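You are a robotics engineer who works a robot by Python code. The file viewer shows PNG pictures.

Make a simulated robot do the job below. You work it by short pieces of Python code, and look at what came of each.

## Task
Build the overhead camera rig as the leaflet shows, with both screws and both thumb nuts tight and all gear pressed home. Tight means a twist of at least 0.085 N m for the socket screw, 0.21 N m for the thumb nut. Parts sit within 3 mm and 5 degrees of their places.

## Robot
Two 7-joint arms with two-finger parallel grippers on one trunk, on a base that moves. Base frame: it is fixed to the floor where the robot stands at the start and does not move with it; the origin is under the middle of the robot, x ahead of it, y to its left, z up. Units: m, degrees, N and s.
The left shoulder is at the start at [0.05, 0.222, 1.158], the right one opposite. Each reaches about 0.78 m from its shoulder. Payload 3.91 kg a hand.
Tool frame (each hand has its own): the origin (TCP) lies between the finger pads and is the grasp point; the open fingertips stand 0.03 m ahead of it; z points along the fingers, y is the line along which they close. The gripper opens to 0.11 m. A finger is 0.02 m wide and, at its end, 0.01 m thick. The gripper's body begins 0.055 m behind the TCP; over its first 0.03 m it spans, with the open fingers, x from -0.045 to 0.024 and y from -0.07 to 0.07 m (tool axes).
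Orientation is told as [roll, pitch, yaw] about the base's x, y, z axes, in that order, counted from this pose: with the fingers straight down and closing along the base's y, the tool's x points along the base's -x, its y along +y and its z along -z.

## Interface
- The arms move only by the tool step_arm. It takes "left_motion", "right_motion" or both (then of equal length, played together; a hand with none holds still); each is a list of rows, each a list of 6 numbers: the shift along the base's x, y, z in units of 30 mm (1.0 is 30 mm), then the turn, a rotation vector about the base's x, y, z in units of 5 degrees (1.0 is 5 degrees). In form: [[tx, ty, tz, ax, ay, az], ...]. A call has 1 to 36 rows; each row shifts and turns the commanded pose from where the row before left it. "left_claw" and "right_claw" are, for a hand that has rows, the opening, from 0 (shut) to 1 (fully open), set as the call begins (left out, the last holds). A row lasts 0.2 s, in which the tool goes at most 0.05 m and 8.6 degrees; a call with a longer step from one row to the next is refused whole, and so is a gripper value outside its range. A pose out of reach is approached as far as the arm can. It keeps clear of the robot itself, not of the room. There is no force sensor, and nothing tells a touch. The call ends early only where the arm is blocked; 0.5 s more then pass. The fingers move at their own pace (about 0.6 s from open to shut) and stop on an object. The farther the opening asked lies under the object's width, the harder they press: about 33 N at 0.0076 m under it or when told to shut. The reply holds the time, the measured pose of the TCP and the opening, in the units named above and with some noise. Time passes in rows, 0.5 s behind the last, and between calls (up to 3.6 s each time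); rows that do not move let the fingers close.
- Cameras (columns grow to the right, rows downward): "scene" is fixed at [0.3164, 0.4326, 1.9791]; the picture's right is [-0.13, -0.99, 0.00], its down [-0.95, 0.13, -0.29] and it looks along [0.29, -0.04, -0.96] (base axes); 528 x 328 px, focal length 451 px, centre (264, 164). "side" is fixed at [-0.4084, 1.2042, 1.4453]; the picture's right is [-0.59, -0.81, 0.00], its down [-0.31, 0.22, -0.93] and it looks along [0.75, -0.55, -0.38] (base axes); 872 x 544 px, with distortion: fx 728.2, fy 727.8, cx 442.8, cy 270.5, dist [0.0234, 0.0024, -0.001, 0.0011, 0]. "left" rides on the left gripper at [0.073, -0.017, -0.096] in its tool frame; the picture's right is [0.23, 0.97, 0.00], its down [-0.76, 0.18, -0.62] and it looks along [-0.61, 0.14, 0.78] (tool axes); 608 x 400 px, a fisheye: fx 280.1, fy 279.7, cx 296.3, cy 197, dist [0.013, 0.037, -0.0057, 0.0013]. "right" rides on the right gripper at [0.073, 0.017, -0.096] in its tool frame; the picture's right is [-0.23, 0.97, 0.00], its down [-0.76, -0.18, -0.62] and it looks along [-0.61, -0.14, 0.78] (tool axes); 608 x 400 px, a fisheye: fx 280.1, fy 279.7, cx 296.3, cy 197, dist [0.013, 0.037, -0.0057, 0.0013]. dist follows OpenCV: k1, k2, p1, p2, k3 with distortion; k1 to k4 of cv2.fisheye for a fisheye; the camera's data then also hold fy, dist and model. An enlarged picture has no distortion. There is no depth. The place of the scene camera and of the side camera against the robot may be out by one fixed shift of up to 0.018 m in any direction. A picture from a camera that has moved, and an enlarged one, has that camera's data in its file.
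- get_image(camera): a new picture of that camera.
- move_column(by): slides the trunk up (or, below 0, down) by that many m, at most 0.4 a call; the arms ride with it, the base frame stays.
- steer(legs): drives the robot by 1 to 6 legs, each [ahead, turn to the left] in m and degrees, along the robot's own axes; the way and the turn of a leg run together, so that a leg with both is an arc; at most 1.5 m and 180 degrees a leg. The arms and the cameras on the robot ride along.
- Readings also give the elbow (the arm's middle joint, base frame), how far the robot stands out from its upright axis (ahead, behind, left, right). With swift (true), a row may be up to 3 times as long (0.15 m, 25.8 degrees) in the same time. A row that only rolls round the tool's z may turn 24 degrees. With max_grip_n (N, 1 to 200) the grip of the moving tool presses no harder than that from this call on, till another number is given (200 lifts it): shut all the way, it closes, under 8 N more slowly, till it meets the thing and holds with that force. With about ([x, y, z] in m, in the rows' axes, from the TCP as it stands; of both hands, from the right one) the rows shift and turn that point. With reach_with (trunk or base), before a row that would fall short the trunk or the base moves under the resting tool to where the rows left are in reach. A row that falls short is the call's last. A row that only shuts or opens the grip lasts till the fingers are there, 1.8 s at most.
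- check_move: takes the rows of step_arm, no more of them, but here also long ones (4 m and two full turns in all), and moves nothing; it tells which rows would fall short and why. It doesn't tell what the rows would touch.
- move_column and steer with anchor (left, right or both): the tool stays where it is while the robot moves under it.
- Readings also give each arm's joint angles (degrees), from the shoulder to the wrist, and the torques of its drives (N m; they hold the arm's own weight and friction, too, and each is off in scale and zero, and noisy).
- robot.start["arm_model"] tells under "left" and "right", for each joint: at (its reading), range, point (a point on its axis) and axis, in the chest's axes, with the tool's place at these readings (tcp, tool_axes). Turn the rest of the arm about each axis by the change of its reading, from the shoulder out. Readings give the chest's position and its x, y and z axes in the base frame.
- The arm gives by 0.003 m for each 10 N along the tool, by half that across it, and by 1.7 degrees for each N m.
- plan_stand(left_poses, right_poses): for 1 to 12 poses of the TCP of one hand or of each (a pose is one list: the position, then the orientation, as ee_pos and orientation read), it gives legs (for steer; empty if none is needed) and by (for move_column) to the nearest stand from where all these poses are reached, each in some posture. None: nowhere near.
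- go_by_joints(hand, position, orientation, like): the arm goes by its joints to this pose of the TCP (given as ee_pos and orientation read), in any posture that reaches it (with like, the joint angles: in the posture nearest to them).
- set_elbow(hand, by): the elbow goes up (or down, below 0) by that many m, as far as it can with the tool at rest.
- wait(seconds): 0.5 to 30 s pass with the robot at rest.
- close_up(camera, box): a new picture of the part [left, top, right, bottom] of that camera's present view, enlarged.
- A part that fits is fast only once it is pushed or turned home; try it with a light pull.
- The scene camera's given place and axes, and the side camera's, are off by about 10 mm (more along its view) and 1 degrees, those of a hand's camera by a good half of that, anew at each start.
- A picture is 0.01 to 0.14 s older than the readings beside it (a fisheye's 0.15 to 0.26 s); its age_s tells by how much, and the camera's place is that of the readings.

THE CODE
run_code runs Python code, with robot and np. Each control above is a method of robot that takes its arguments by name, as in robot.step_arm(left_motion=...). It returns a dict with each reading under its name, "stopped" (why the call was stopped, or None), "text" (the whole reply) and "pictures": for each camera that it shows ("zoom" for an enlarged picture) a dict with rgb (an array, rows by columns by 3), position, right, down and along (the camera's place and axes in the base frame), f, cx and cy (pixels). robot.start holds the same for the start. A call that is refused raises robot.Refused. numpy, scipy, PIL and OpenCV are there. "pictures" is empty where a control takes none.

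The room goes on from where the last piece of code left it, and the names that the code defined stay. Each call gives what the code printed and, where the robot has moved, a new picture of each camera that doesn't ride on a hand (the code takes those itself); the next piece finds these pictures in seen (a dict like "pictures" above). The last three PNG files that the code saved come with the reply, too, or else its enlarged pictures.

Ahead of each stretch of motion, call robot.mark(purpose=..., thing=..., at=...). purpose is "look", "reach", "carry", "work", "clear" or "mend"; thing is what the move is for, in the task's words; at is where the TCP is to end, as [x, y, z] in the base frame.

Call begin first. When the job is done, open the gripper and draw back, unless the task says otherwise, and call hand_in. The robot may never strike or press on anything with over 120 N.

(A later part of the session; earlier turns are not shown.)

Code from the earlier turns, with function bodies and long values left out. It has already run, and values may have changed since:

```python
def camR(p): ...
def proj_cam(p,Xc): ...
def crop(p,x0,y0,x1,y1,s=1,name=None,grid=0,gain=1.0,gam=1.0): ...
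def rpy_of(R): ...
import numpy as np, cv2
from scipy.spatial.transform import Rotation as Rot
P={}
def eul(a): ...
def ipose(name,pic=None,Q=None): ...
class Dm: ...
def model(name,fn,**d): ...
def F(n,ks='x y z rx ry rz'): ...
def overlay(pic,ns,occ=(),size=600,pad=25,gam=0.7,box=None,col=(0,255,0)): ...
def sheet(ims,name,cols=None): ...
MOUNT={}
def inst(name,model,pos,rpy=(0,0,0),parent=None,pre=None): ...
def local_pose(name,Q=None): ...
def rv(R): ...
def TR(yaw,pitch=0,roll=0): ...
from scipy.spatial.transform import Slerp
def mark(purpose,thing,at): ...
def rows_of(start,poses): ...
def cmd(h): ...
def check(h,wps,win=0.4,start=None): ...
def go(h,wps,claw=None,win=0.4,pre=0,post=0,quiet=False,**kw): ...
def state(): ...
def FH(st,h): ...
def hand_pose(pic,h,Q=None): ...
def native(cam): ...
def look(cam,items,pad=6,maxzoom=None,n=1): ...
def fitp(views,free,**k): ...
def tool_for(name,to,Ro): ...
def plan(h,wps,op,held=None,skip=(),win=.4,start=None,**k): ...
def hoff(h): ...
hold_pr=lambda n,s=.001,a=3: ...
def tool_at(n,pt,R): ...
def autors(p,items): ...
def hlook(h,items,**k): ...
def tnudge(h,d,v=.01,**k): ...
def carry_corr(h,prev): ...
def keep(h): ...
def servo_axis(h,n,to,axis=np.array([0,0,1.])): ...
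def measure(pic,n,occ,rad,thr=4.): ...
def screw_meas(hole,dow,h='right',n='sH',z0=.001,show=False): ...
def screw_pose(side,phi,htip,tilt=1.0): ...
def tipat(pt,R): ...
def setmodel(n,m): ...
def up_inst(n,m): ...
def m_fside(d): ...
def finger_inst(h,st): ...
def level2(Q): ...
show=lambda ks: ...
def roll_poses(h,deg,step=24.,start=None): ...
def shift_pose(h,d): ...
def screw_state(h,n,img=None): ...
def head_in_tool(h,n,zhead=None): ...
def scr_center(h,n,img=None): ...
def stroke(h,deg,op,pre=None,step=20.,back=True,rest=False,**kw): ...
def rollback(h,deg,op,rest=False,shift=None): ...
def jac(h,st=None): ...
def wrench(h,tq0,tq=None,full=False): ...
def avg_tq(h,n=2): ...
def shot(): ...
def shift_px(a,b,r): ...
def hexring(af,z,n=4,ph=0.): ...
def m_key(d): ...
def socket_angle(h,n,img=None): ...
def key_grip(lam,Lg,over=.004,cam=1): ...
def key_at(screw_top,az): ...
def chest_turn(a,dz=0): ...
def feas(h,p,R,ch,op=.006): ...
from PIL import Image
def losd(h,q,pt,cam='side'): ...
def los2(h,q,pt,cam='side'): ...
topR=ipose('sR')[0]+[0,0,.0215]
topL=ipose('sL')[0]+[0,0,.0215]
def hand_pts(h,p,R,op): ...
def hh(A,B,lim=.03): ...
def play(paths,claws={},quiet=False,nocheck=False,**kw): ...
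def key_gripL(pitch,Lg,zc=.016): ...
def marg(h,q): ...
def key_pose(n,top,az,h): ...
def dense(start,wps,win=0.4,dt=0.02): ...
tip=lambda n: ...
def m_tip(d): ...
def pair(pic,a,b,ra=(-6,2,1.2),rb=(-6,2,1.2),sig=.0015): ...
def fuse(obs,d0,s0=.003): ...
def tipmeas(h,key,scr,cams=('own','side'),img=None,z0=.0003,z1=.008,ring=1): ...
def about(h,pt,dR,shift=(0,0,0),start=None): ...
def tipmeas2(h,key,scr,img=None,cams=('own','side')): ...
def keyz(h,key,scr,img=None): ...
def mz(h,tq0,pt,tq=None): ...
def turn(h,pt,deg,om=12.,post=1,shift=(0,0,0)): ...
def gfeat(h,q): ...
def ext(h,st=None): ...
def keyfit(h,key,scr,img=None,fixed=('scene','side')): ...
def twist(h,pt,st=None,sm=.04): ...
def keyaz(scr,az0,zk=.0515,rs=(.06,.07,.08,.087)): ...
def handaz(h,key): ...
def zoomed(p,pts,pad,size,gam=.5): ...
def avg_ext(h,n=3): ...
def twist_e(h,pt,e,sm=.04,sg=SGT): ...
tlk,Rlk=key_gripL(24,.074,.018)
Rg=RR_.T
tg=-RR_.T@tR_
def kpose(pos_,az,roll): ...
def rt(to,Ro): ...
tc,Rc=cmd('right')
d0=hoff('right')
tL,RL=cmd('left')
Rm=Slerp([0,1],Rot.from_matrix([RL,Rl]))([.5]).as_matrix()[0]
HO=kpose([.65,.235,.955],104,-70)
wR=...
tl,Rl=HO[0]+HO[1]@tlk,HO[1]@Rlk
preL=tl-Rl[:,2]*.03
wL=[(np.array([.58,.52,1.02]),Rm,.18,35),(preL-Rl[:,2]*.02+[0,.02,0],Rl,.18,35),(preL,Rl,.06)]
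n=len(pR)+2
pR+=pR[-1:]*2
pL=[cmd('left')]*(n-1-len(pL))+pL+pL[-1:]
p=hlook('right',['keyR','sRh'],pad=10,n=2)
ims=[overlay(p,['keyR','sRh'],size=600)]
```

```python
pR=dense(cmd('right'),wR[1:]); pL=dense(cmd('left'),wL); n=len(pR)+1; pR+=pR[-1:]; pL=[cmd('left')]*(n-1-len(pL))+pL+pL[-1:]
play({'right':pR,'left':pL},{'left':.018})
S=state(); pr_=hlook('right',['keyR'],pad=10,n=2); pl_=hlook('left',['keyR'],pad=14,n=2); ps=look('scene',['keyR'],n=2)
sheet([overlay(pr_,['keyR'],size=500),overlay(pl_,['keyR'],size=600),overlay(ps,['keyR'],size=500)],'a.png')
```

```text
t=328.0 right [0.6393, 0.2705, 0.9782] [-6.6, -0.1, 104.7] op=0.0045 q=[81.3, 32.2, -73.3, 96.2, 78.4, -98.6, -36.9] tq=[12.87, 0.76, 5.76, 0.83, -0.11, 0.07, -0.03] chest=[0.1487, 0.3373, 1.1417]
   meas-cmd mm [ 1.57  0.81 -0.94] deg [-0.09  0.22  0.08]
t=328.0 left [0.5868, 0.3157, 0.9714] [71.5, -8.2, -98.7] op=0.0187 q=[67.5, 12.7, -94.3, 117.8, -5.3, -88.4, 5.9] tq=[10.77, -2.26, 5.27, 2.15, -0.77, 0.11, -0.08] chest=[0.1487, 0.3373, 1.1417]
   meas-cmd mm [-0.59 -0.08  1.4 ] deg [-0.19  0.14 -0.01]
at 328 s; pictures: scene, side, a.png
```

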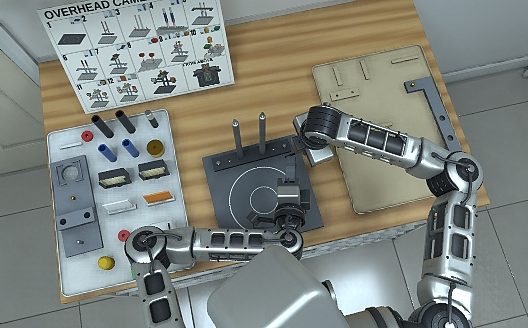

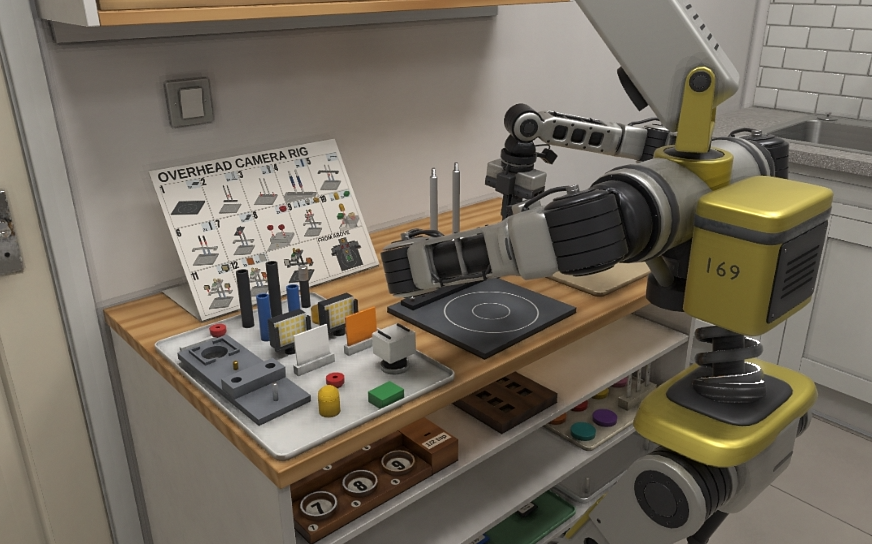

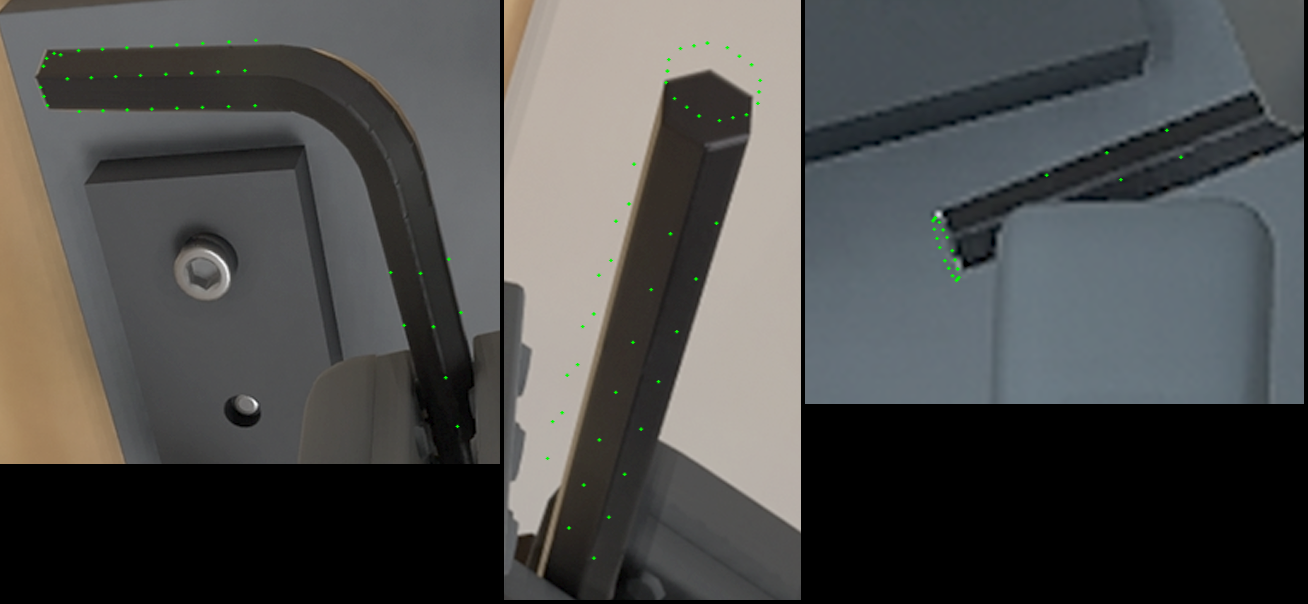

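```python
pl_['mask']=[]
fitp([(pl_,['keyR'])],FH(S,'left')[:3],rads=(-6,3),prior={k:(0,.0015) for k in FH(S,'left')[:3]},verbose=False)
fitp([(pr_,['keyR']),(pl_,['keyR']),(ps,['keyR'])],F('keyR')+FH(S,'left')+FH(S,'right'),rads=(4,3,2),prior=hold_pr('keyR',.0005,1.5))
t,R=hand_pose(None,'left'); tk_,Rk_=ipose('keyR'); tl,Rl=tk_+Rk_@tlk,Rk_@Rlk
print('needed move in tool',np.round((tl-t)@R*1000,2),np.round(np.degrees(rv(R.T@Rl)),2))
print(np.round(local_pose('keyR')[0]*1000,2),np.round(local_pose('keyR')[1],3))
sheet([overlay(pr_,['keyR'],size=500),overlay(pl_,['keyR'],size=600),overlay(ps,['keyR'],size=500)],'a.png')
```

```text
keyR.x=36.31(0.15) keyR.y=0.31(0.15) keyR.z=24.33(0.41) keyR.rx=-4.56(0.43) keyR.ry=3.10(0.22) keyR.rz=-0.12(0.35) h194left.x=0.19(0.56) h194left.y=1.06(0.39) h194left.z=-1.27(0.53) h194left.rx=0.05(0.10) h194left.ry=0.03(0.10) h194left.rz=0.00(0.10) h194right.x=0.64(0.38) h194right.y=-0.94(0.29) h194right.z=1.52(0.54) h194right.rx=-0.03(0.10) h194right.ry=-0.01(0.10) h194right.rz=0.02(0.10)
   right/keyR n=30/39 mad=0.17 left/keyR n=41/48 mad=0.25 scene/keyR n=25/25 mad=0.36
needed move in tool [-0.46 -1.05 31.05] [ 0.31 -0.53 -2.36]
[36.31  0.31 24.33] [[-0.999  0.034 -0.023]
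 [-0.004  0.47   0.882]
 [ 0.041  0.882 -0.47 ]]
at 328 s; pictures: a.png
```

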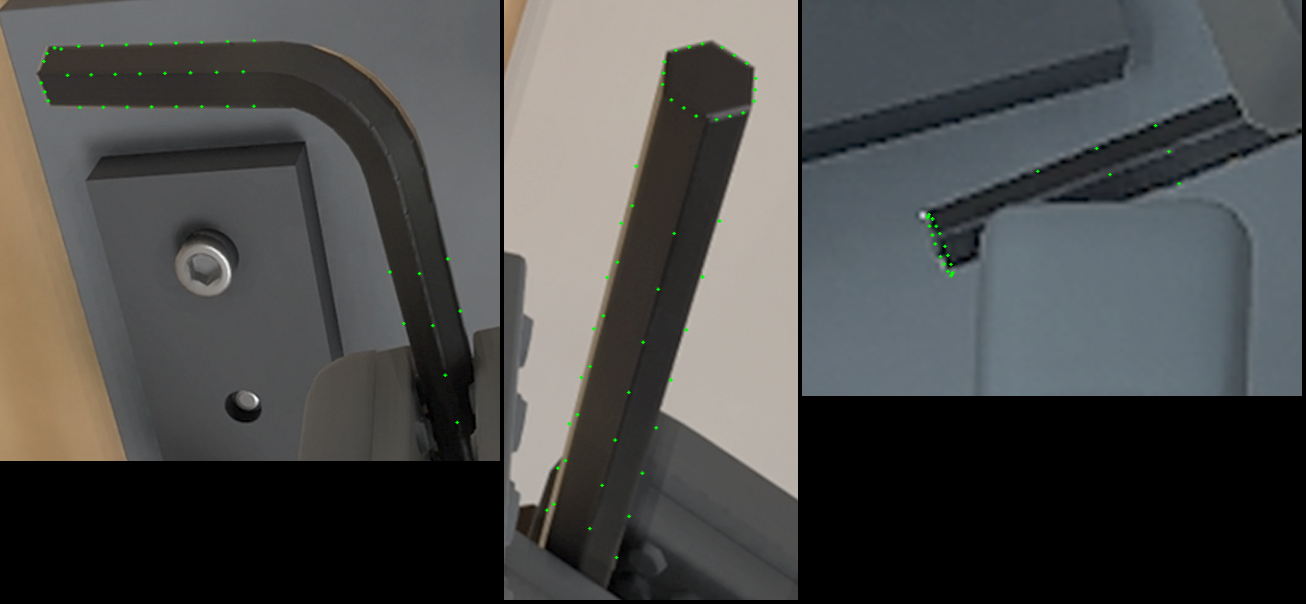

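```python
tc,Rc=cmd('left'); mark('reach','hex key',tl); prevL=keep('left'); prevR=keep('right')
go('left',[(tc+(tl-t),Rl@R.T@Rc,.06)],claw=.012,post=1)
carry_corr('left',prevL); carry_corr('right',prevR); S=state()
pl_=hlook('left',['keyR'],pad=14,n=2)
fitp([(pl_,['keyR'])],FH(S,'left')[:3],rads=(-6,3,2),prior={k:(P[k],.001) for k in FH(S,'left')[:3]})
t,R=hand_pose(None,'left'); tk_,Rk_=ipose('keyR'); tl,Rl=tk_+Rk_@tlk,Rk_@Rlk
print('needed move in tool',np.round((tl-t)@R*1000,2),np.round(np.degrees(rv(R.T@Rl)),2))
p2=look('left',[t+R@[0,0,.02]],pad=70)
sheet([overlay(pl_,['keyR'],size=600),crop(p2,0,0,p2['rgb'].shape[1],p2['rgb'].shape[0],1,gam=.6)['rgb']],'a.png')
```

```text
t=329.3 left [0.6183, 0.3081, 0.9586] [71.2, -10.3, -98.3] op=0.0118 q=[66.7, 11.8, -93.1, 110.5, -5.3, -81.5, 7.2] tq=[10.98, -2.29, 5.15, 2.3, -0.89, 0.11, -0.03] chest=[0.1486, 0.3373, 1.1417]
   meas-cmd mm [ 2.43 -1.32 -0.7 ] deg [0.11 0.04 0.13]
h195left.x=-1.63(0.70) h195left.y=2.42(0.54) h195left.z=1.53(0.07)
   left/keyR n=31/33 mad=0.44
needed move in tool [ 0.07 -1.05  0.17] [ 0.11 -0.1  -0.13]
at 329 s; pictures: scene, side, a.png
```

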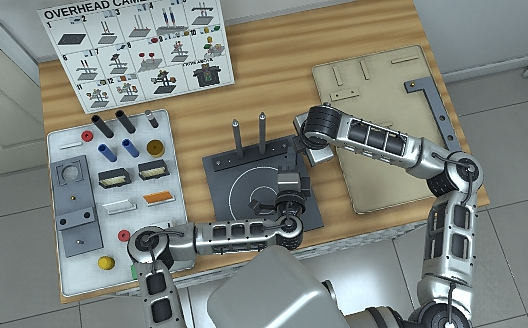

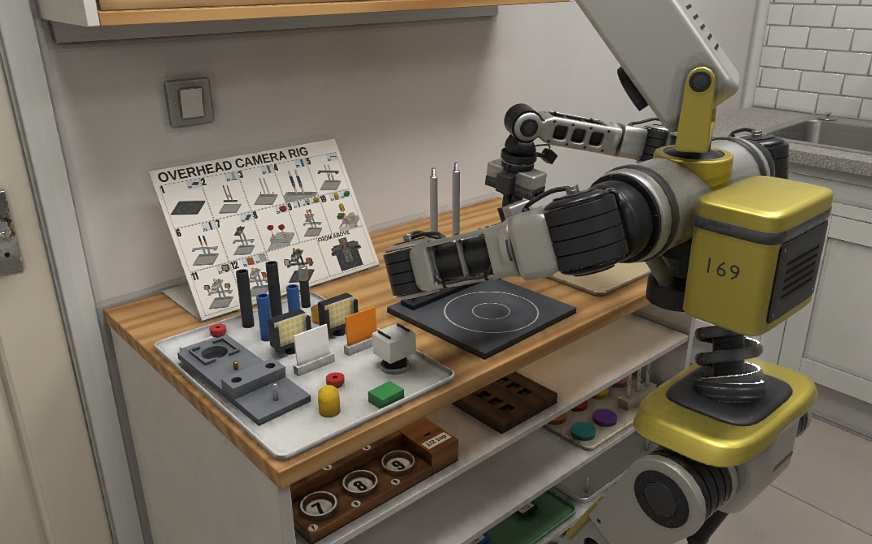

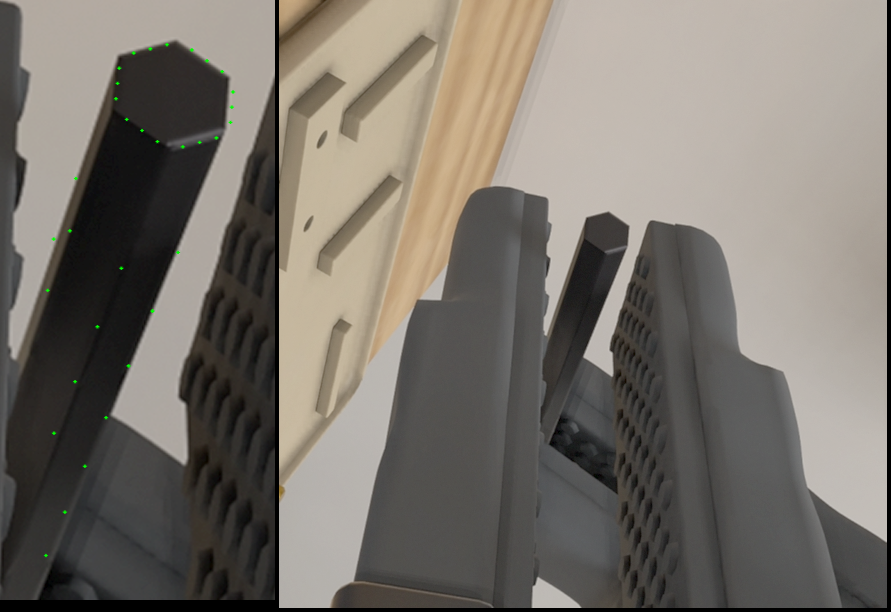

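```python
tc,Rc=cmd('left'); t1=tc+Rc@np.array([0,-.001,0])
play({'left':[(t1,Rc)]*3},{'left':0.})
inst('keyL','key',-Rlk.T@tlk,parent='left',pre=Rlk.T)
S=state(); pl_=hlook('left',['keyL'],pad=14,n=2); pr_=hlook('right',['keyR'],pad=10,n=2)
print(np.round(ext('left'),2),np.round(ext('right'),2))
# plan the next stretch
HOcmd={'left':cmd('left'),'right':cmd('right')}
tR,RRc=cmd('right'); obs=(np.array([.615,.235,1.0]),TR(100,22))
wR=[(tR-RRc[:,2]*.025,RRc,.08),obs+(.1,30)]
lt=lambda p_,az,ro:tool_for('keyL',*kpose(p_,az,ro))
th,Rh=key_pose('keyL',topL,153,.010)
wL=[lt([.63,.32,.94],118,-42)+(.15,41),lt([.64,.47,.915],146,-6)+(.15,41),(th+[0,0,.008],Rh,.1),(th,Rh,.04)]
plan('left',wL,.0045,held='keyL'); plan('right',wR,.014)
o=obs[0]+obs[1]@MOUNT['right'][0]; print(o,proj_cam(native('right'),(topL[None]-o)@(obs[1]@MOUNT['right'][1])))
sheet([overlay(pl_,['keyL'],size=500),overlay(pr_,['keyR'],size=500)],'a.png')
```

```text
t=330.3 left [0.6167, 0.3088, 0.9586] [71.2, -10.4, -98.3] op=0.0040 q=[66.6, 11.9, -93.1, 110.8, -5.4, -81.6, 7.2] tq=[10.71, -2.12, 4.99, 2.17, -0.65, -0.16, -0.1] chest=[0.1486, 0.3373, 1.1417]
   meas-cmd mm [ 1.18 -0.5   0.23] deg [0.01 0.06 0.13]
[-2.49  0.39 -1.39  0.21  1.42 -0.15  0.32] [ 0.17  1.45  0.06 -0.64 -0.43 -0.24 -0.01]
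15 rows; ik err 0.0000; q min [ 50.  12. -92. 112.  -4. -95.   7.] max [ 66.  41. -52. 123.  56. -83.  22.] end [ 50.  40. -52. 112.  55. -86.  22.] elbow [0.34  0.765 0.997]
   near: held-sL 10.0@14, held-col 15.8@14
8 rows; ik err 0.0000; q min [  74.   33.  -73.   97.   79. -100.  -41.] max [ 82.  46. -62. 100.  96. -92. -36.] end [ 74.  46. -62. 100.  96. -92. -41.] elbow [ 0.459 -0.053  1.089]
   near: 
[0.6162 0.1303 1.0616] [[257.7182 195.8778]]
at 330 s; pictures: scene, side, a.png
```

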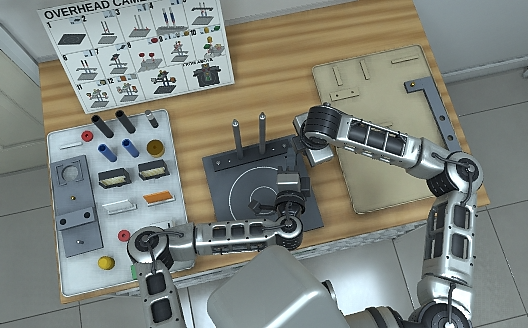

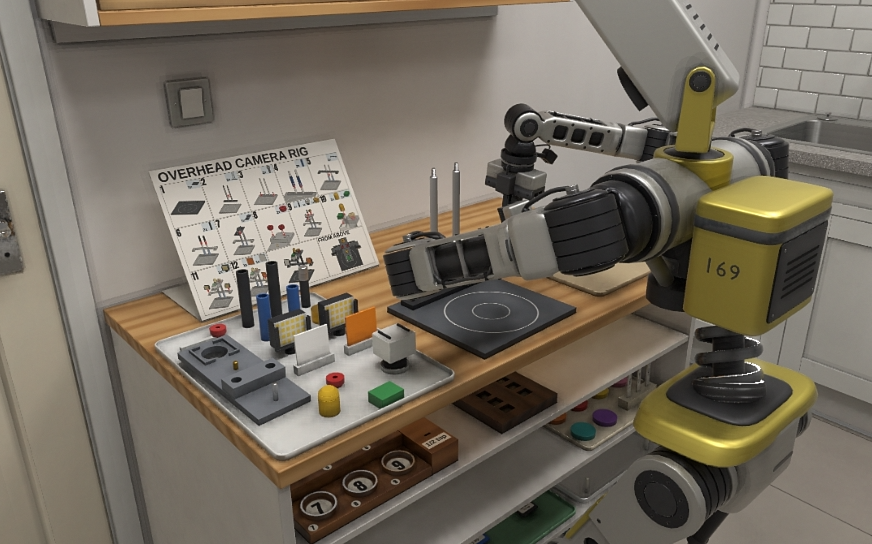

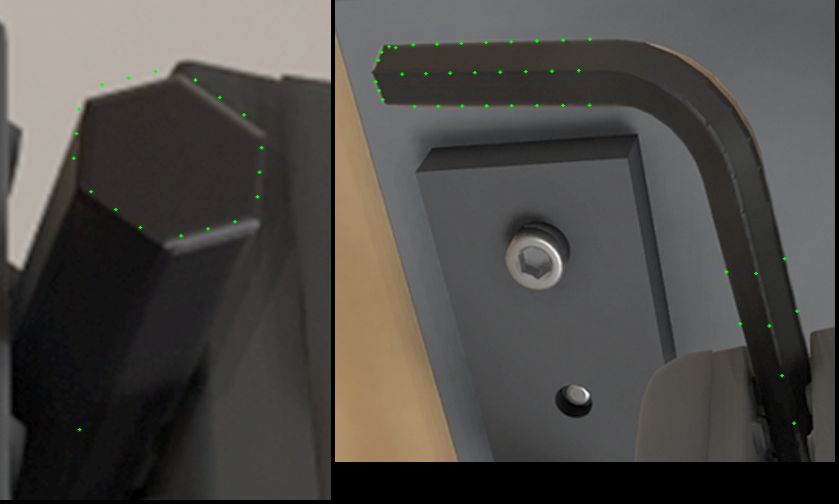

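```python
obs=(np.array([.625,.24,.995]),TR(84,26)); wR=[(tR-RRc[:,2]*.025,RRc,.08),obs+(.1,30)]
o=obs[0]+obs[1]@MOUNT['right'][0]; print(o,proj_cam(native('right'),(topL[None]-o)@(obs[1]@MOUNT['right'][1])))
mark('clear','hex key',obs[0])
go('right',wR[:1],claw=.014,pre=1,quiet=True)
mark('carry','hex key',th)
pR=dense(cmd('right'),wR[1:]); pL=dense(cmd('left'),wL)
play({'left':pL+pL[-1:],'right':[cmd('right')]*3+pR})
S=state(); inst('sLh','shead',(0,0,0),parent='sL')
pr_=hlook('right',['keyL','sLh'],pad=6,n=2); pl_=hlook('left',['keyL','sLh'],pad=14,n=2); ps=look('scene',['keyL','sL'],n=2); pd_=look('side',['keyL','sL'],n=2)
sheet([overlay(pr_,['keyL','sLh'],size=600),overlay(pl_,['keyL','sLh'],size=400),overlay(ps,['keyL','sLh'],size=450),overlay(pd_,['keyL','sLh'],size=400)],'a.png')
```

```text
[0.5969 0.135  1.0492] [[309.053  179.3531]]
t=335.3 left [0.5989, 0.5268, 0.9061] [0.0, -23.7, -27.2] op=0.0040 q=[50.5, 40.6, -52.9, 111.3, 55.9, -85.6, 22.2] tq=[11.09, 0.74, 4.7, 2.11, -0.15, 0.39, -0.03] chest=[0.1472, 0.3363, 1.141]
   meas-cmd mm [ 1.22 -0.63  0.67] deg [ 0.14  0.27 -0.2 ]
t=335.3 right [0.6266, 0.2407, 0.9955] [0.0, -25.9, 84.0] op=0.0144 q=[70.3, 47.3, -59.3, 103.0, 91.7, -84.8, -25.6] tq=[11.64, 1.4, 5.66, 0.8, 0.24, 0.3, 0.02] chest=[0.1472, 0.3363, 1.141]
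   meas-cmd mm [1.6 0.7 0.5] deg [-0.1   0.01 -0.  ]
at 335 s; pictures: scene, side, a.png
```

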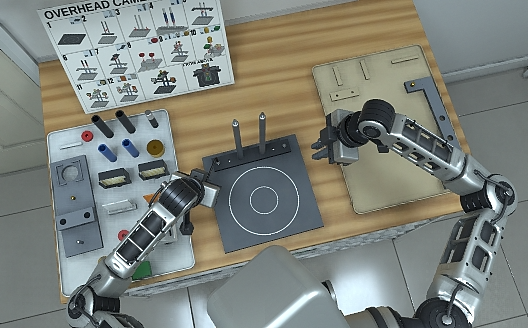

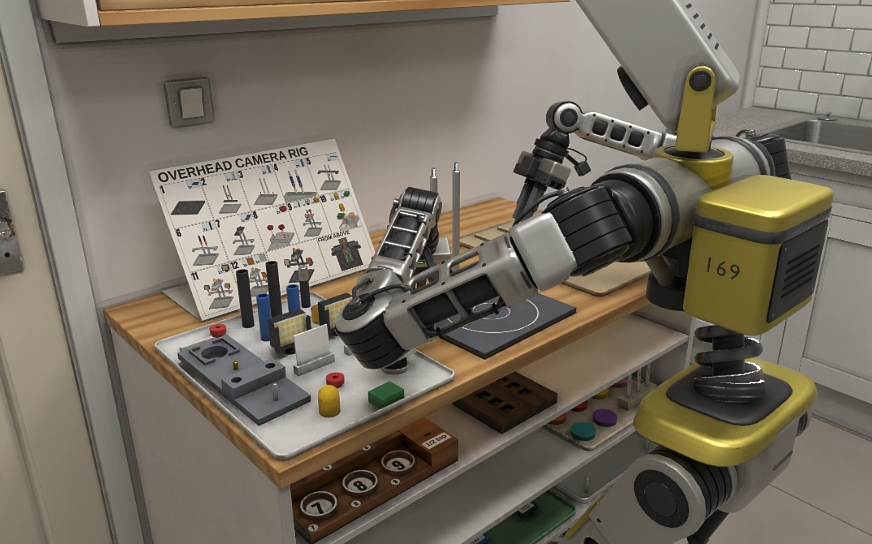

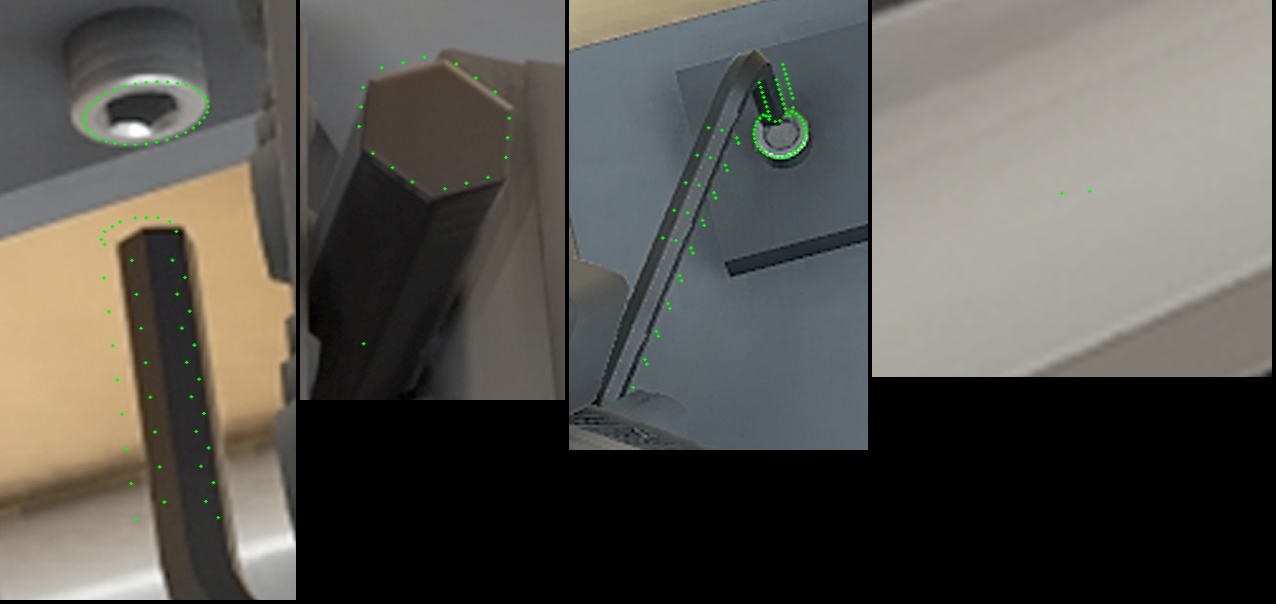

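```python
pr_['nogrip']=True; pr_['mask']=[]
P['tip:z0']=.0003; P['tip:z1']=.02; P['tip:ring']=1; inst('tp','tip',(0,0,-P['key:S']),parent='keyL')
pr2=hlook('right',['tp','sL'],pad=6,n=3); pr2['nogrip']=True
fitp([(pr2,['sLh'])],FH(S,'right'),rads=(-5,2,1.5),verbose=False)
prk=hold_pr('keyL',.001,3)
fitp([(pr2,['tp']),(ps,['keyL'])],F('keyL')+FH(S,'left'),rads=(-10,4),prior=prk,verbose=False)
fitp([(pr2,['tp','sLh']),(ps,['keyL']),(pl_,['keyL'])],F('keyL')+FH(S,'left')+FH(S,'right'),rads=(3,2,1.5),prior=prk)
print('key rpy',np.round(Rot.from_matrix(ipose('keyL')[1]).as_euler('xyz',degrees=True),2),'tip-top',np.round((tip('keyL')-topL)*1000,2))
ims=[overlay(pr2,['tp','sLh'],size=500),overlay(ps,['keyL','sLh'],size=450)]
def tipmeas(h,key,scr,cams=('own','side'),img=None,z0=.0003,z1=.008,ring=1):
    P['tip:z0']=z0; P['tip:z1']=z1; P['tip:ring']=ring; obs=[]
    for c in cams:
        inst('tp','tip',tip(key),pre=ipose(key)[1]); inst('sh','shead',ipose(scr)[0]); inst('ss','screwS',ipose(scr)[0])
        if c=='own': pic=hlook(h,['tp','sh'],pad=7,n=2); b='sh'; s=.00008
        elif c in('left','right'): pic=hlook(c,['tp','sh'],pad=7,n=3); b='ss'; s=.00012
        else: pic=look(c,['tp','sh'],n=4); b='ss' if c=='side' else 'sh'; s=.00015 if c=='side' else .00025
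        pic['nogrip']=True
        obs.append((pair(pic,'tp',b,rb=(-6,2,1.2) if c!='scene' else (2,1.2),ra=(-6,2,1.2) if c!='scene' else (-3,2,1.2)),s))
        if img is not None: img.append(overlay(pic,['tp',b],size=420,pad=25,gam=.6))
    d,res=fuse(obs,tip(key)-ipose(scr)[0]); d=d-[0,0,.0215]
    print('tip - socket mm (world)',np.round(d*1000,2),'res',*res); return d
d=tipmeas('left','keyL','sL',('right','scene'),ims,z1=.016)
sheet(ims,'a.png')
```

```text
keyL.x=-67.01(0.42) keyL.y=0.73(0.47) keyL.z=47.20(0.57) keyL.rx=0.30(0.35) keyL.ry=-0.30(0.33) keyL.rz=0.26(0.40) h198left.x=-0.44(0.52) h198left.y=0.60(0.37) h198left.z=0.02(0.50) h198left.rx=-0.00(0.10) h198left.ry=-0.01(0.10) h198left.rz=0.01(0.10) h198right.x=0.03(0.43) h198right.y=0.17(0.63) h198right.z=0.18(0.50) h198right.rx=0.01(0.08) h198right.ry=0.01(0.09) h198right.rz=0.00(0.09)
   right/tp n=46/48 mad=0.29 right/sLh n=31/36 mad=0.58 scene/keyL n=60/60 mad=0.32 left/keyL n=6/20 mad=0.77
key rpy [  0.13   0.09 152.43] tip-top [ 0.81  0.79 10.97]
tip - socket mm (world) [ 0.56  1.17 10.29] res [-0.07 -0.   -0.02] [0.31 0.01 0.1 ]
at 335 s; pictures: a.png
```

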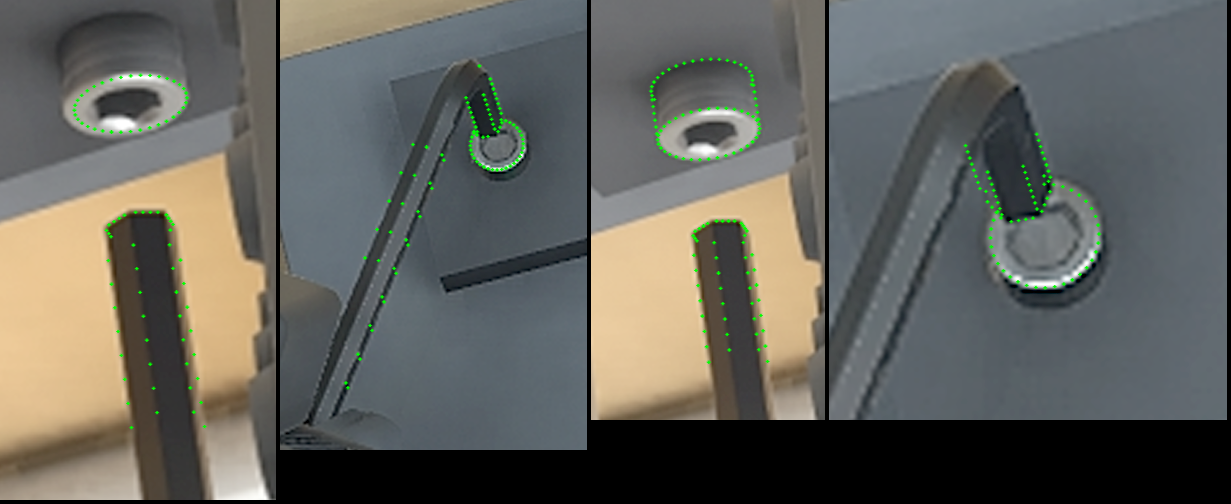

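```python
mark('work','left socket screw with the hex key',key_pose('keyL',topL,75,-.003)[0])
tc,Rc=cmd('left'); prevL=keep('left')
go('left',[(tc+np.array([-.6,-.9,-8.7])*1e-3,Rc,.02)],post=1); carry_corr('left',prevL)
ims=[]; d=tipmeas('left','keyL','sL',('right','scene'),ims,z1=.016); E0=ext('left')
sheet(ims,'a.png')
```

```text
t=336.6 left [0.5985, 0.5266, 0.8971] [0.0, -23.8, -27.4] op=0.0040 q=[49.4, 40.7, -53.4, 111.1, 54.9, -84.4, 22.1] tq=[10.7, 0.95, 4.97, 2.41, -0.13, 0.45, 0.0] chest=[0.1472, 0.3363, 1.141]
   meas-cmd mm [1.42 0.07 0.37] deg [ 0.09  0.18 -0.4 ]
tip - socket mm (world) [-0.68  0.7   2.18] res [0.04 0.   0.01] [-0.18  0.01 -0.06]
at 337 s; pictures: scene, side, a.png
```

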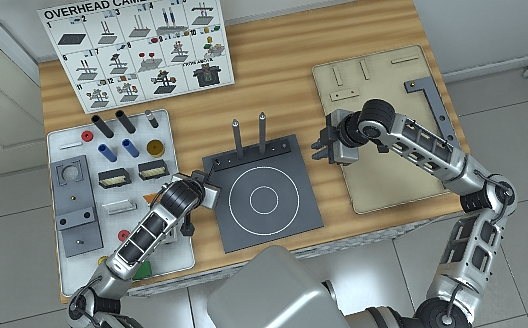

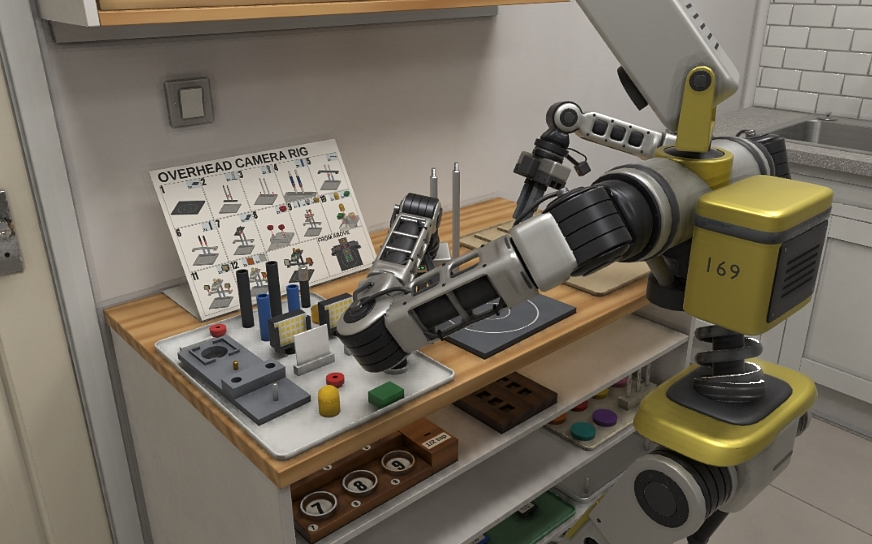

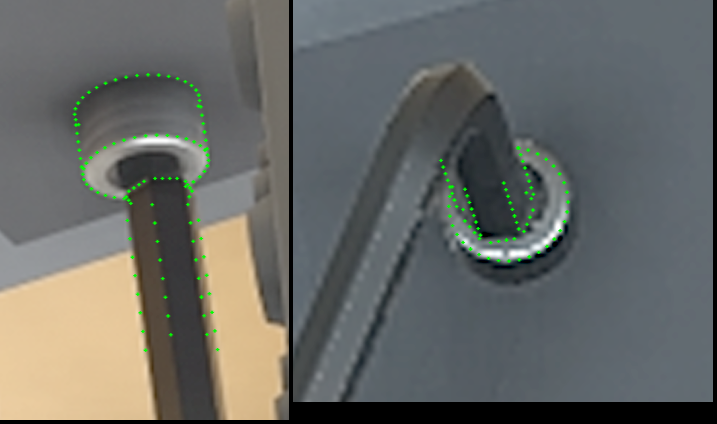

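```python
tc,Rc=cmd('left'); prevL=keep('left')
go('left',[(tc+np.array([.55,-.55,-.6])*1e-3,Rc,.005),(tc+np.array([.55,-.55,-2.0])*1e-3,Rc,.005)],post=1); carry_corr('left',prevL)
ims=[]; d=tipmeas('left','keyL','sL',('right','scene'),ims,z0=.003,z1=.016,ring=0); print(np.round(ext('left')-E0,2),twist_e('left',topL,ext('left')-E0))
pr2=hlook('right',['sL'],pad=7,n=4); ims.append(zoomed(pr2,['sL'],25,420))
sheet(ims,'a.png')
```

```text
t=337.9 left [0.5994, 0.525, 0.895] [0.0, -23.8, -27.2] op=0.0040 q=[49.3, 40.6, -53.5, 111.1, 54.6, -84.3, 22.2] tq=[10.57, 1.42, 4.89, 2.65, 0.0, 0.32, -0.05] chest=[0.1472, 0.3363, 1.141]
   meas-cmd mm [ 1.77 -0.98  0.27] deg [ 0.09  0.18 -0.2 ]
tip - socket mm (world) [-0.29  0.17  0.03] res [-0.28 -0.   -0.09] [1.21 0.01 0.38]
[-0.13  0.48 -0.08  0.23  0.14 -0.13 -0.05] F [-1.2  0.4  0.5]  twist CW 0.046 (+-0.052)
at 338 s; pictures: scene, side, a.png
```

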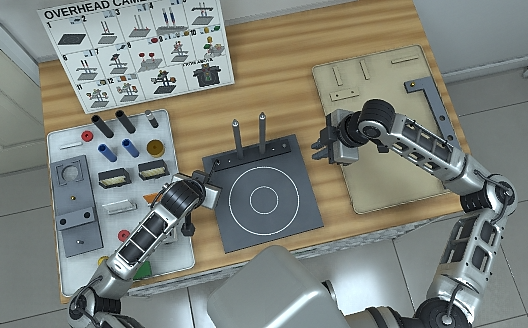

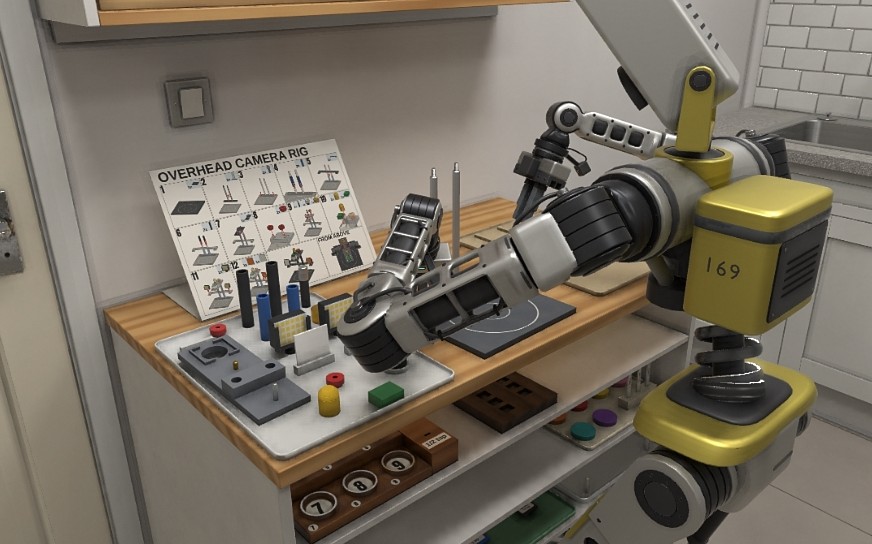

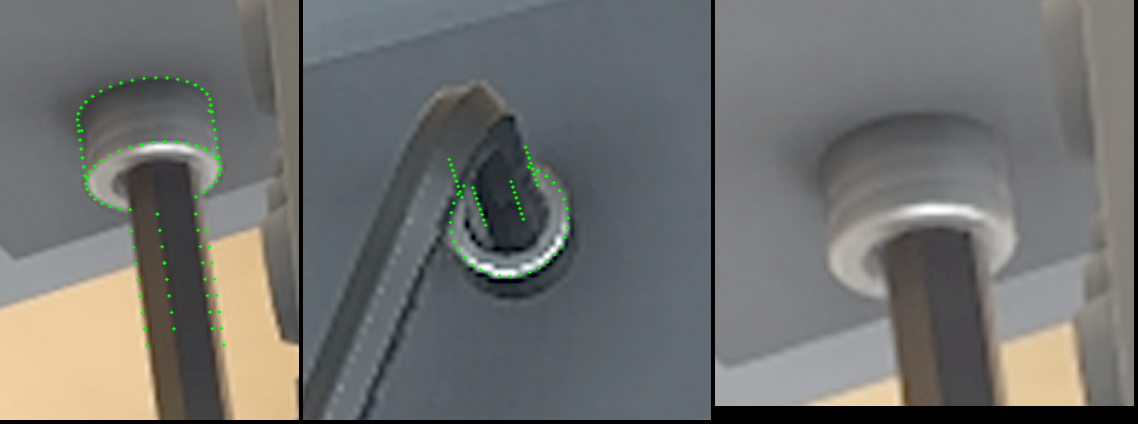

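```python
def keyfit2(img=None):
    """left-held key against the left screw, from the right hand's and the scene camera"""
    S=state(); inst('kk','key',local_pose('keyL')[0],pre=local_pose('keyL')[1],parent='left')
    P['tip:z0']=.006; P['tip:z1']=.022; P['tip:ring']=0; inst('tp','tip',(0,0,-P['key:S']),parent='kk')
    pr2=hlook('right',['tp','sL',ipose('kk')[0]],pad=8,n=3); pr2['nogrip']=True; ps=look('scene',['kk','sL'],n=3)
    fitp([(pr2,['sL'])],FH(S,'right'),rads=(-5,2,1.5),verbose=False,occ=('tp',))
    prk=hold_pr('kk',.0002,1.5)
    fitp([(pr2,['tp']),(ps,['kk'])],F('kk')+FH(S,'left'),rads=(-5,3,2,1.5),prior=prk,verbose=False,occ=('sL',))
    print('key rpy',np.round(Rot.from_matrix(ipose('kk')[1]).as_euler('xyz',degrees=True),2),'tip-top',np.round((tip('kk')-topL)*1000-[0,0,.5],2),'hand az %.1f'%handaz('left','keyL'))
    if img is not None: img+=[overlay(pr2,['tp','sL'],size=500,pad=70),overlay(ps,['kk','sLh'],size=500)]
    return pr2
tc,Rc=cmd('left'); prevL=keep('left'); prA=pr2
go('left',[(tc+np.array([.3,0,-2.6])*1e-3,Rc,.005)],post=1); carry_corr('left',prevL)
ims=[]; keyfit2(ims); print(np.round(ext('left')-E0,2),twist_e('left',topL,ext('left')-E0))
sheet(ims,'a.png')
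```

```text
t=339.2 left [0.5981, 0.5277, 0.8941] [0.2, -24.3, -27.2] op=0.0040 q=[48.8, 40.8, -53.5, 111.4, 54.1, -83.6, 22.4] tq=[9.6, 1.96, 4.21, 2.62, 0.25, 0.05, -0.05] chest=[0.1474, 0.3363, 1.141]
   meas-cmd mm [0.17 1.72 1.97] deg [ 0.03 -0.35 -0.12]
key rpy [  0.9    0.21 152.86] tip-top [-0.21 -0.46 -0.83] hand az 152.5
[-1.05  0.98 -0.76  0.18  0.39 -0.4  -0.05] F [-2.2  0.4 -0.6]  twist CW 0.015 (+-0.053)
at 339 s; pictures: scene, side, a.png
```

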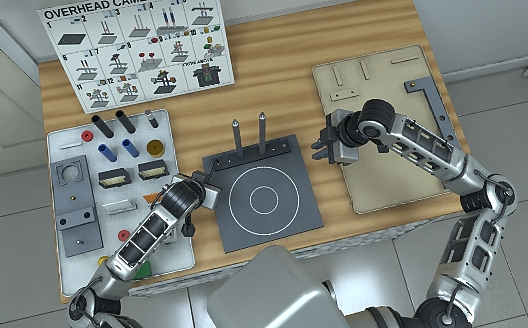

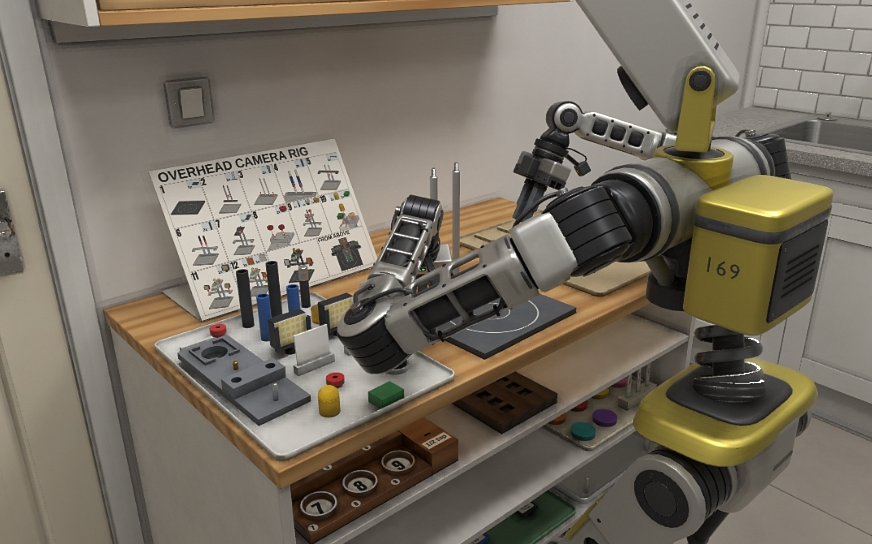

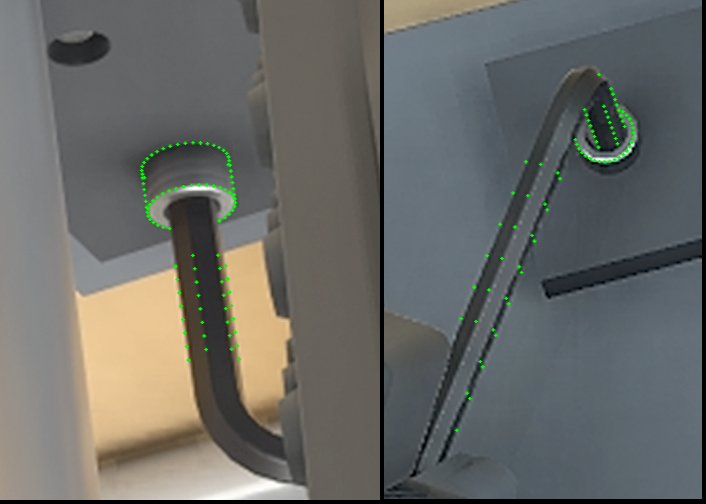

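```python
def m_bend(d):
    c=.0025/np.cos(np.pi/6); pr=[]
    for k in range(6):
        s,t=c*np.cos(k*np.pi/3),c*np.sin(k*np.pi/3); A=np.radians(np.linspace(0,d.amax,9))
        X=[(d.R-(d.R+s)*np.cos(a),t,-d.R+(d.R+s)*np.sin(a)) for a in A]
        if d.mask>>k&1: pr+=[('line',X[i],X[i+1],2) for i in range(8)]
    return pr
model('bend',m_bend,R=.010,amax=90,mask=63)
inst('bd','bend',(0,0,0),parent='kk')
pr2=hlook('right',['tp','sL',ipose('kk')[0]],pad=8,n=4); pr2['nogrip']=True
def ovl(pic,ns,size=600,pad=30): return overlay(pic,ns,size=size,pad=pad)
# same crop from the hover picture and now
def same(pa,pb,box,s=2):
    out=[]
    for p in(pa,pb):
        u,v=np.meshgrid(np.arange(box[0],box[2],1/s),np.arange(box[1],box[3],1/s)); o,Rc=np.array(pb['position']),camR(pb)
        D=np.stack([(u-pb['cx'])/pb['f'],(v-pb['cy'])/pb['f'],np.ones_like(u)],-1)@Rc.T@camR(p)
        out.append(cv2.remap(p['rgb'],(D[...,0]/D[...,2]*p['f']+p['cx']-.5).astype(np.float32),(D[...,1]/D[...,2]*p['f']+p['cy']-.5).astype(np.float32),cv2.INTER_CUBIC))
    return out
H,W=pr2['rgb'].shape[:2]; print(H,W)
a,b=same(pr_,pr2,(0,0,W,H),1)
sheet([a,b,ovl(pr2,['bd','tp','sL'])],'a.png')
```

```text
608 608
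at 339 s; pictures: a.png
```

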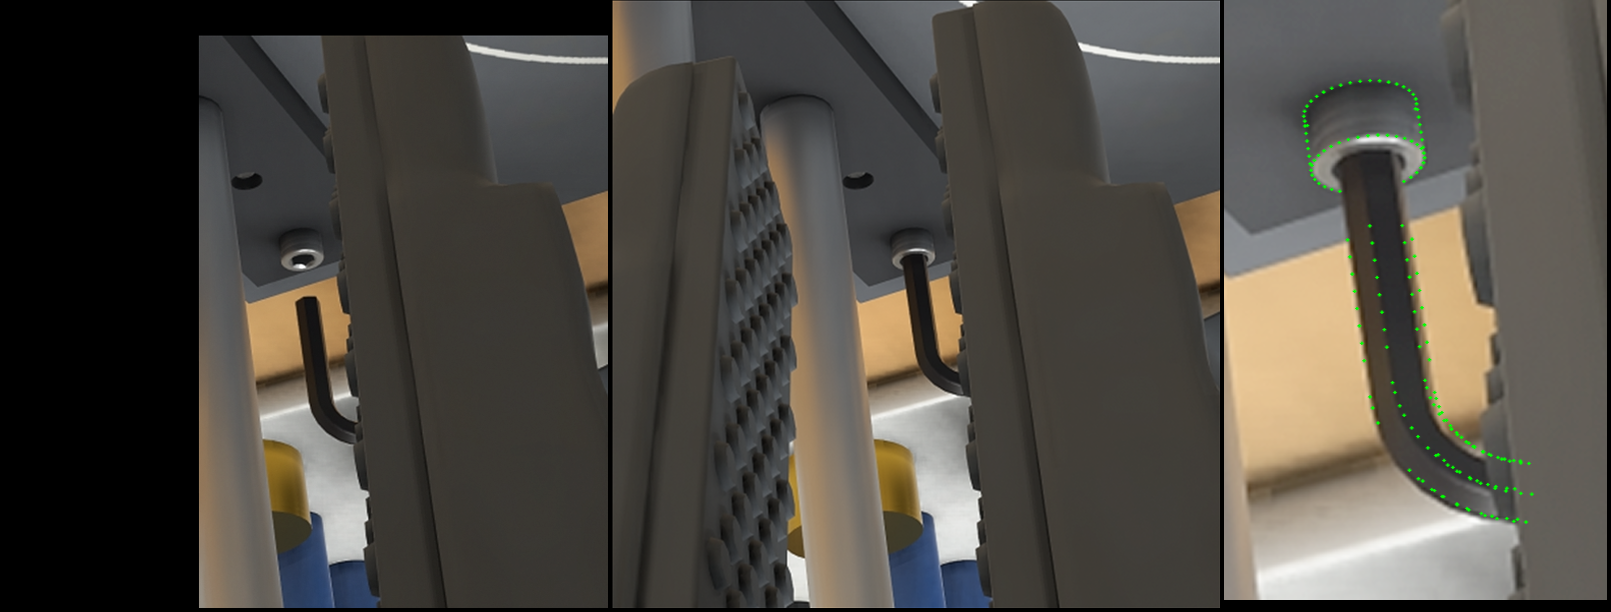

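```python
def keyfit2(img=None):
    S=state(); inst('kk','key',local_pose('keyL')[0],pre=local_pose('keyL')[1],parent='left'); inst('bd','bend',(0,0,0),parent='kk'); P['bend:amax']=65
    P['tip:z0']=.006; P['tip:z1']=.022; P['tip:ring']=0; inst('tp','tip',(0,0,-P['key:S']),parent='kk')
    pr2=hlook('right',['tp','sL',ipose('kk')[0]],pad=8,n=3); pr2['nogrip']=True; ps=look('scene',['kk','sL'],n=3)
    fitp([(pr2,['sL'])],FH(S,'right'),rads=(-5,2,1.5),verbose=False,occ=('tp',))
    prk=hold_pr('kk',.0002,1.5)
    fitp([(pr2,['tp','bd']),(ps,['kk'])],F('kk')+FH(S,'left'),rads=(-5,3,2,1.5),prior=prk,verbose=False,occ=('sL',))
    print('key rpy',np.round(Rot.from_matrix(ipose('kk')[1]).as_euler('xyz',degrees=True),2),'tip-top',np.round((tip('kk')-topL)*1000-[0,0,.5],2),'hand az %.1f'%handaz('left','keyL'))
    if img is not None: img+=[overlay(pr2,['tp','sL','bd'],size=500,pad=40),overlay(ps,['kk','sLh'],size=500)]
    return pr2
prB=pr2; tc,Rc=cmd('left'); prevL=keep('left')
go('left',[(tc+np.array([.9,.6,0])*1e-3,Rc,.003)],post=1); carry_corr('left',prevL)
ims=[]; pr2=keyfit2(ims); print(np.round(ext('left')-E0,2),twist_e('left',topL,ext('left')-E0))
sheet(ims+same(prB,pr2,(240,200,380,420),2.3),'a.png')
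```

```text
t=340.5 left [0.5985, 0.527, 0.8928] [-0.2, -24.0, -27.4] op=0.0040 q=[49.0, 40.7, -53.5, 110.7, 54.7, -83.7, 21.6] tq=[11.83, 1.36, 5.2, 1.82, -0.41, 0.26, 0.03] chest=[0.1471, 0.3362, 1.141]
   meas-cmd mm [-0.33  0.42  0.67] deg [-0.16  0.08 -0.48]
key rpy [  1.04  -0.56 152.48] tip-top [-0.29 -0.34 -1.75] hand az 152.1
[ 1.13  0.38  0.24 -0.62 -0.29 -0.19  0.03] F [0.4 1.4 0.2]  twist CW 0.056 (+-0.053)
at 340 s; pictures: scene, side, a.png
```

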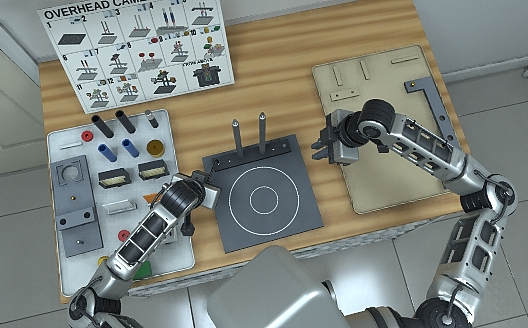

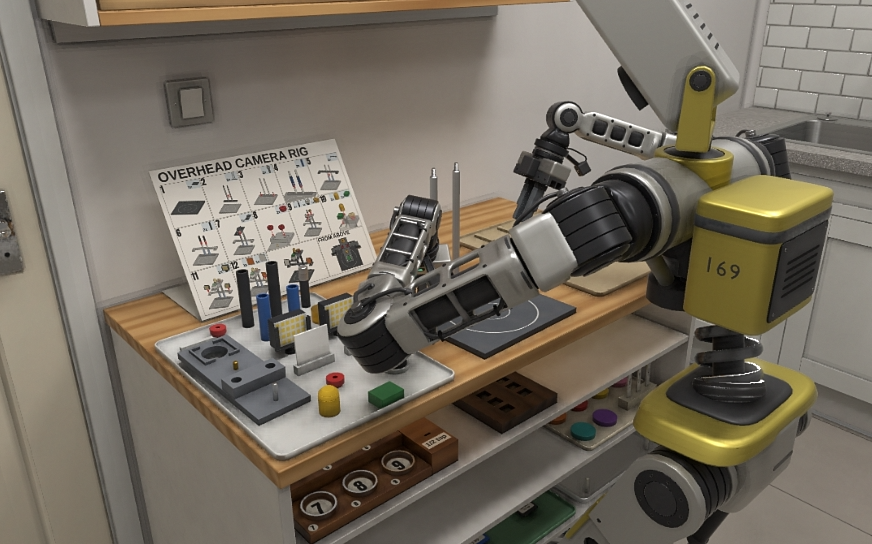

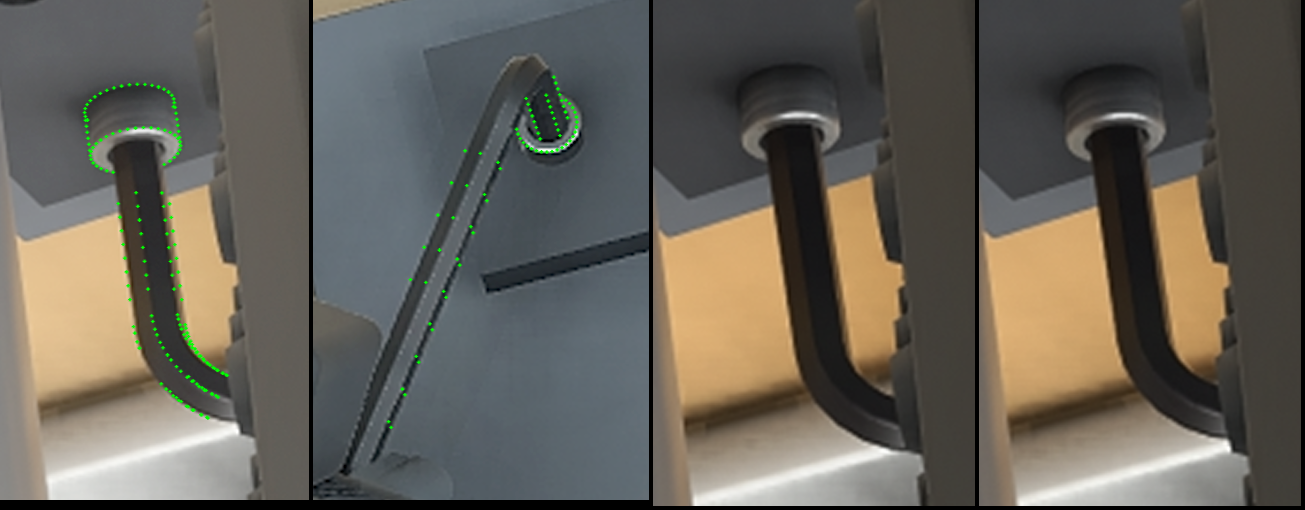

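```python
prC=pr2; tc,Rc=cmd('left'); prevL=keep('left')
go('left',[(tc+np.array([0,-.2,-2.1])*1e-3,Rc,.005)],post=1); carry_corr('left',prevL)
ims=[]; pr2=keyfit2(ims); print(np.round(ext('left')-E0,2),twist_e('left',topL,ext('left')-E0))
sheet(ims+same(prC,pr2,(240,200,380,420),2.3),'a.png')
```

```text
t=341.8 left [0.5991, 0.5265, 0.891] [0.1, -24.2, -27.4] op=0.0040 q=[48.7, 40.8, -53.5, 111.0, 54.1, -83.3, 22.0] tq=[9.7, 2.05, 4.31, 2.07, -0.17, 0.25, 0.03] chest=[0.147, 0.3363, 1.141]
   meas-cmd mm [0.27 0.12 0.97] deg [-0.01 -0.22 -0.36]
key rpy [  1.12  -0.48 152.72] tip-top [-0.36 -0.38 -2.61] hand az 152.3
[-0.97  1.04 -0.65 -0.39 -0.03 -0.2   0.03] F [ 0.4  0.2 -1.8]  twist CW -0.009 (+-0.053)
at 342 s; pictures: scene, side, a.png
```

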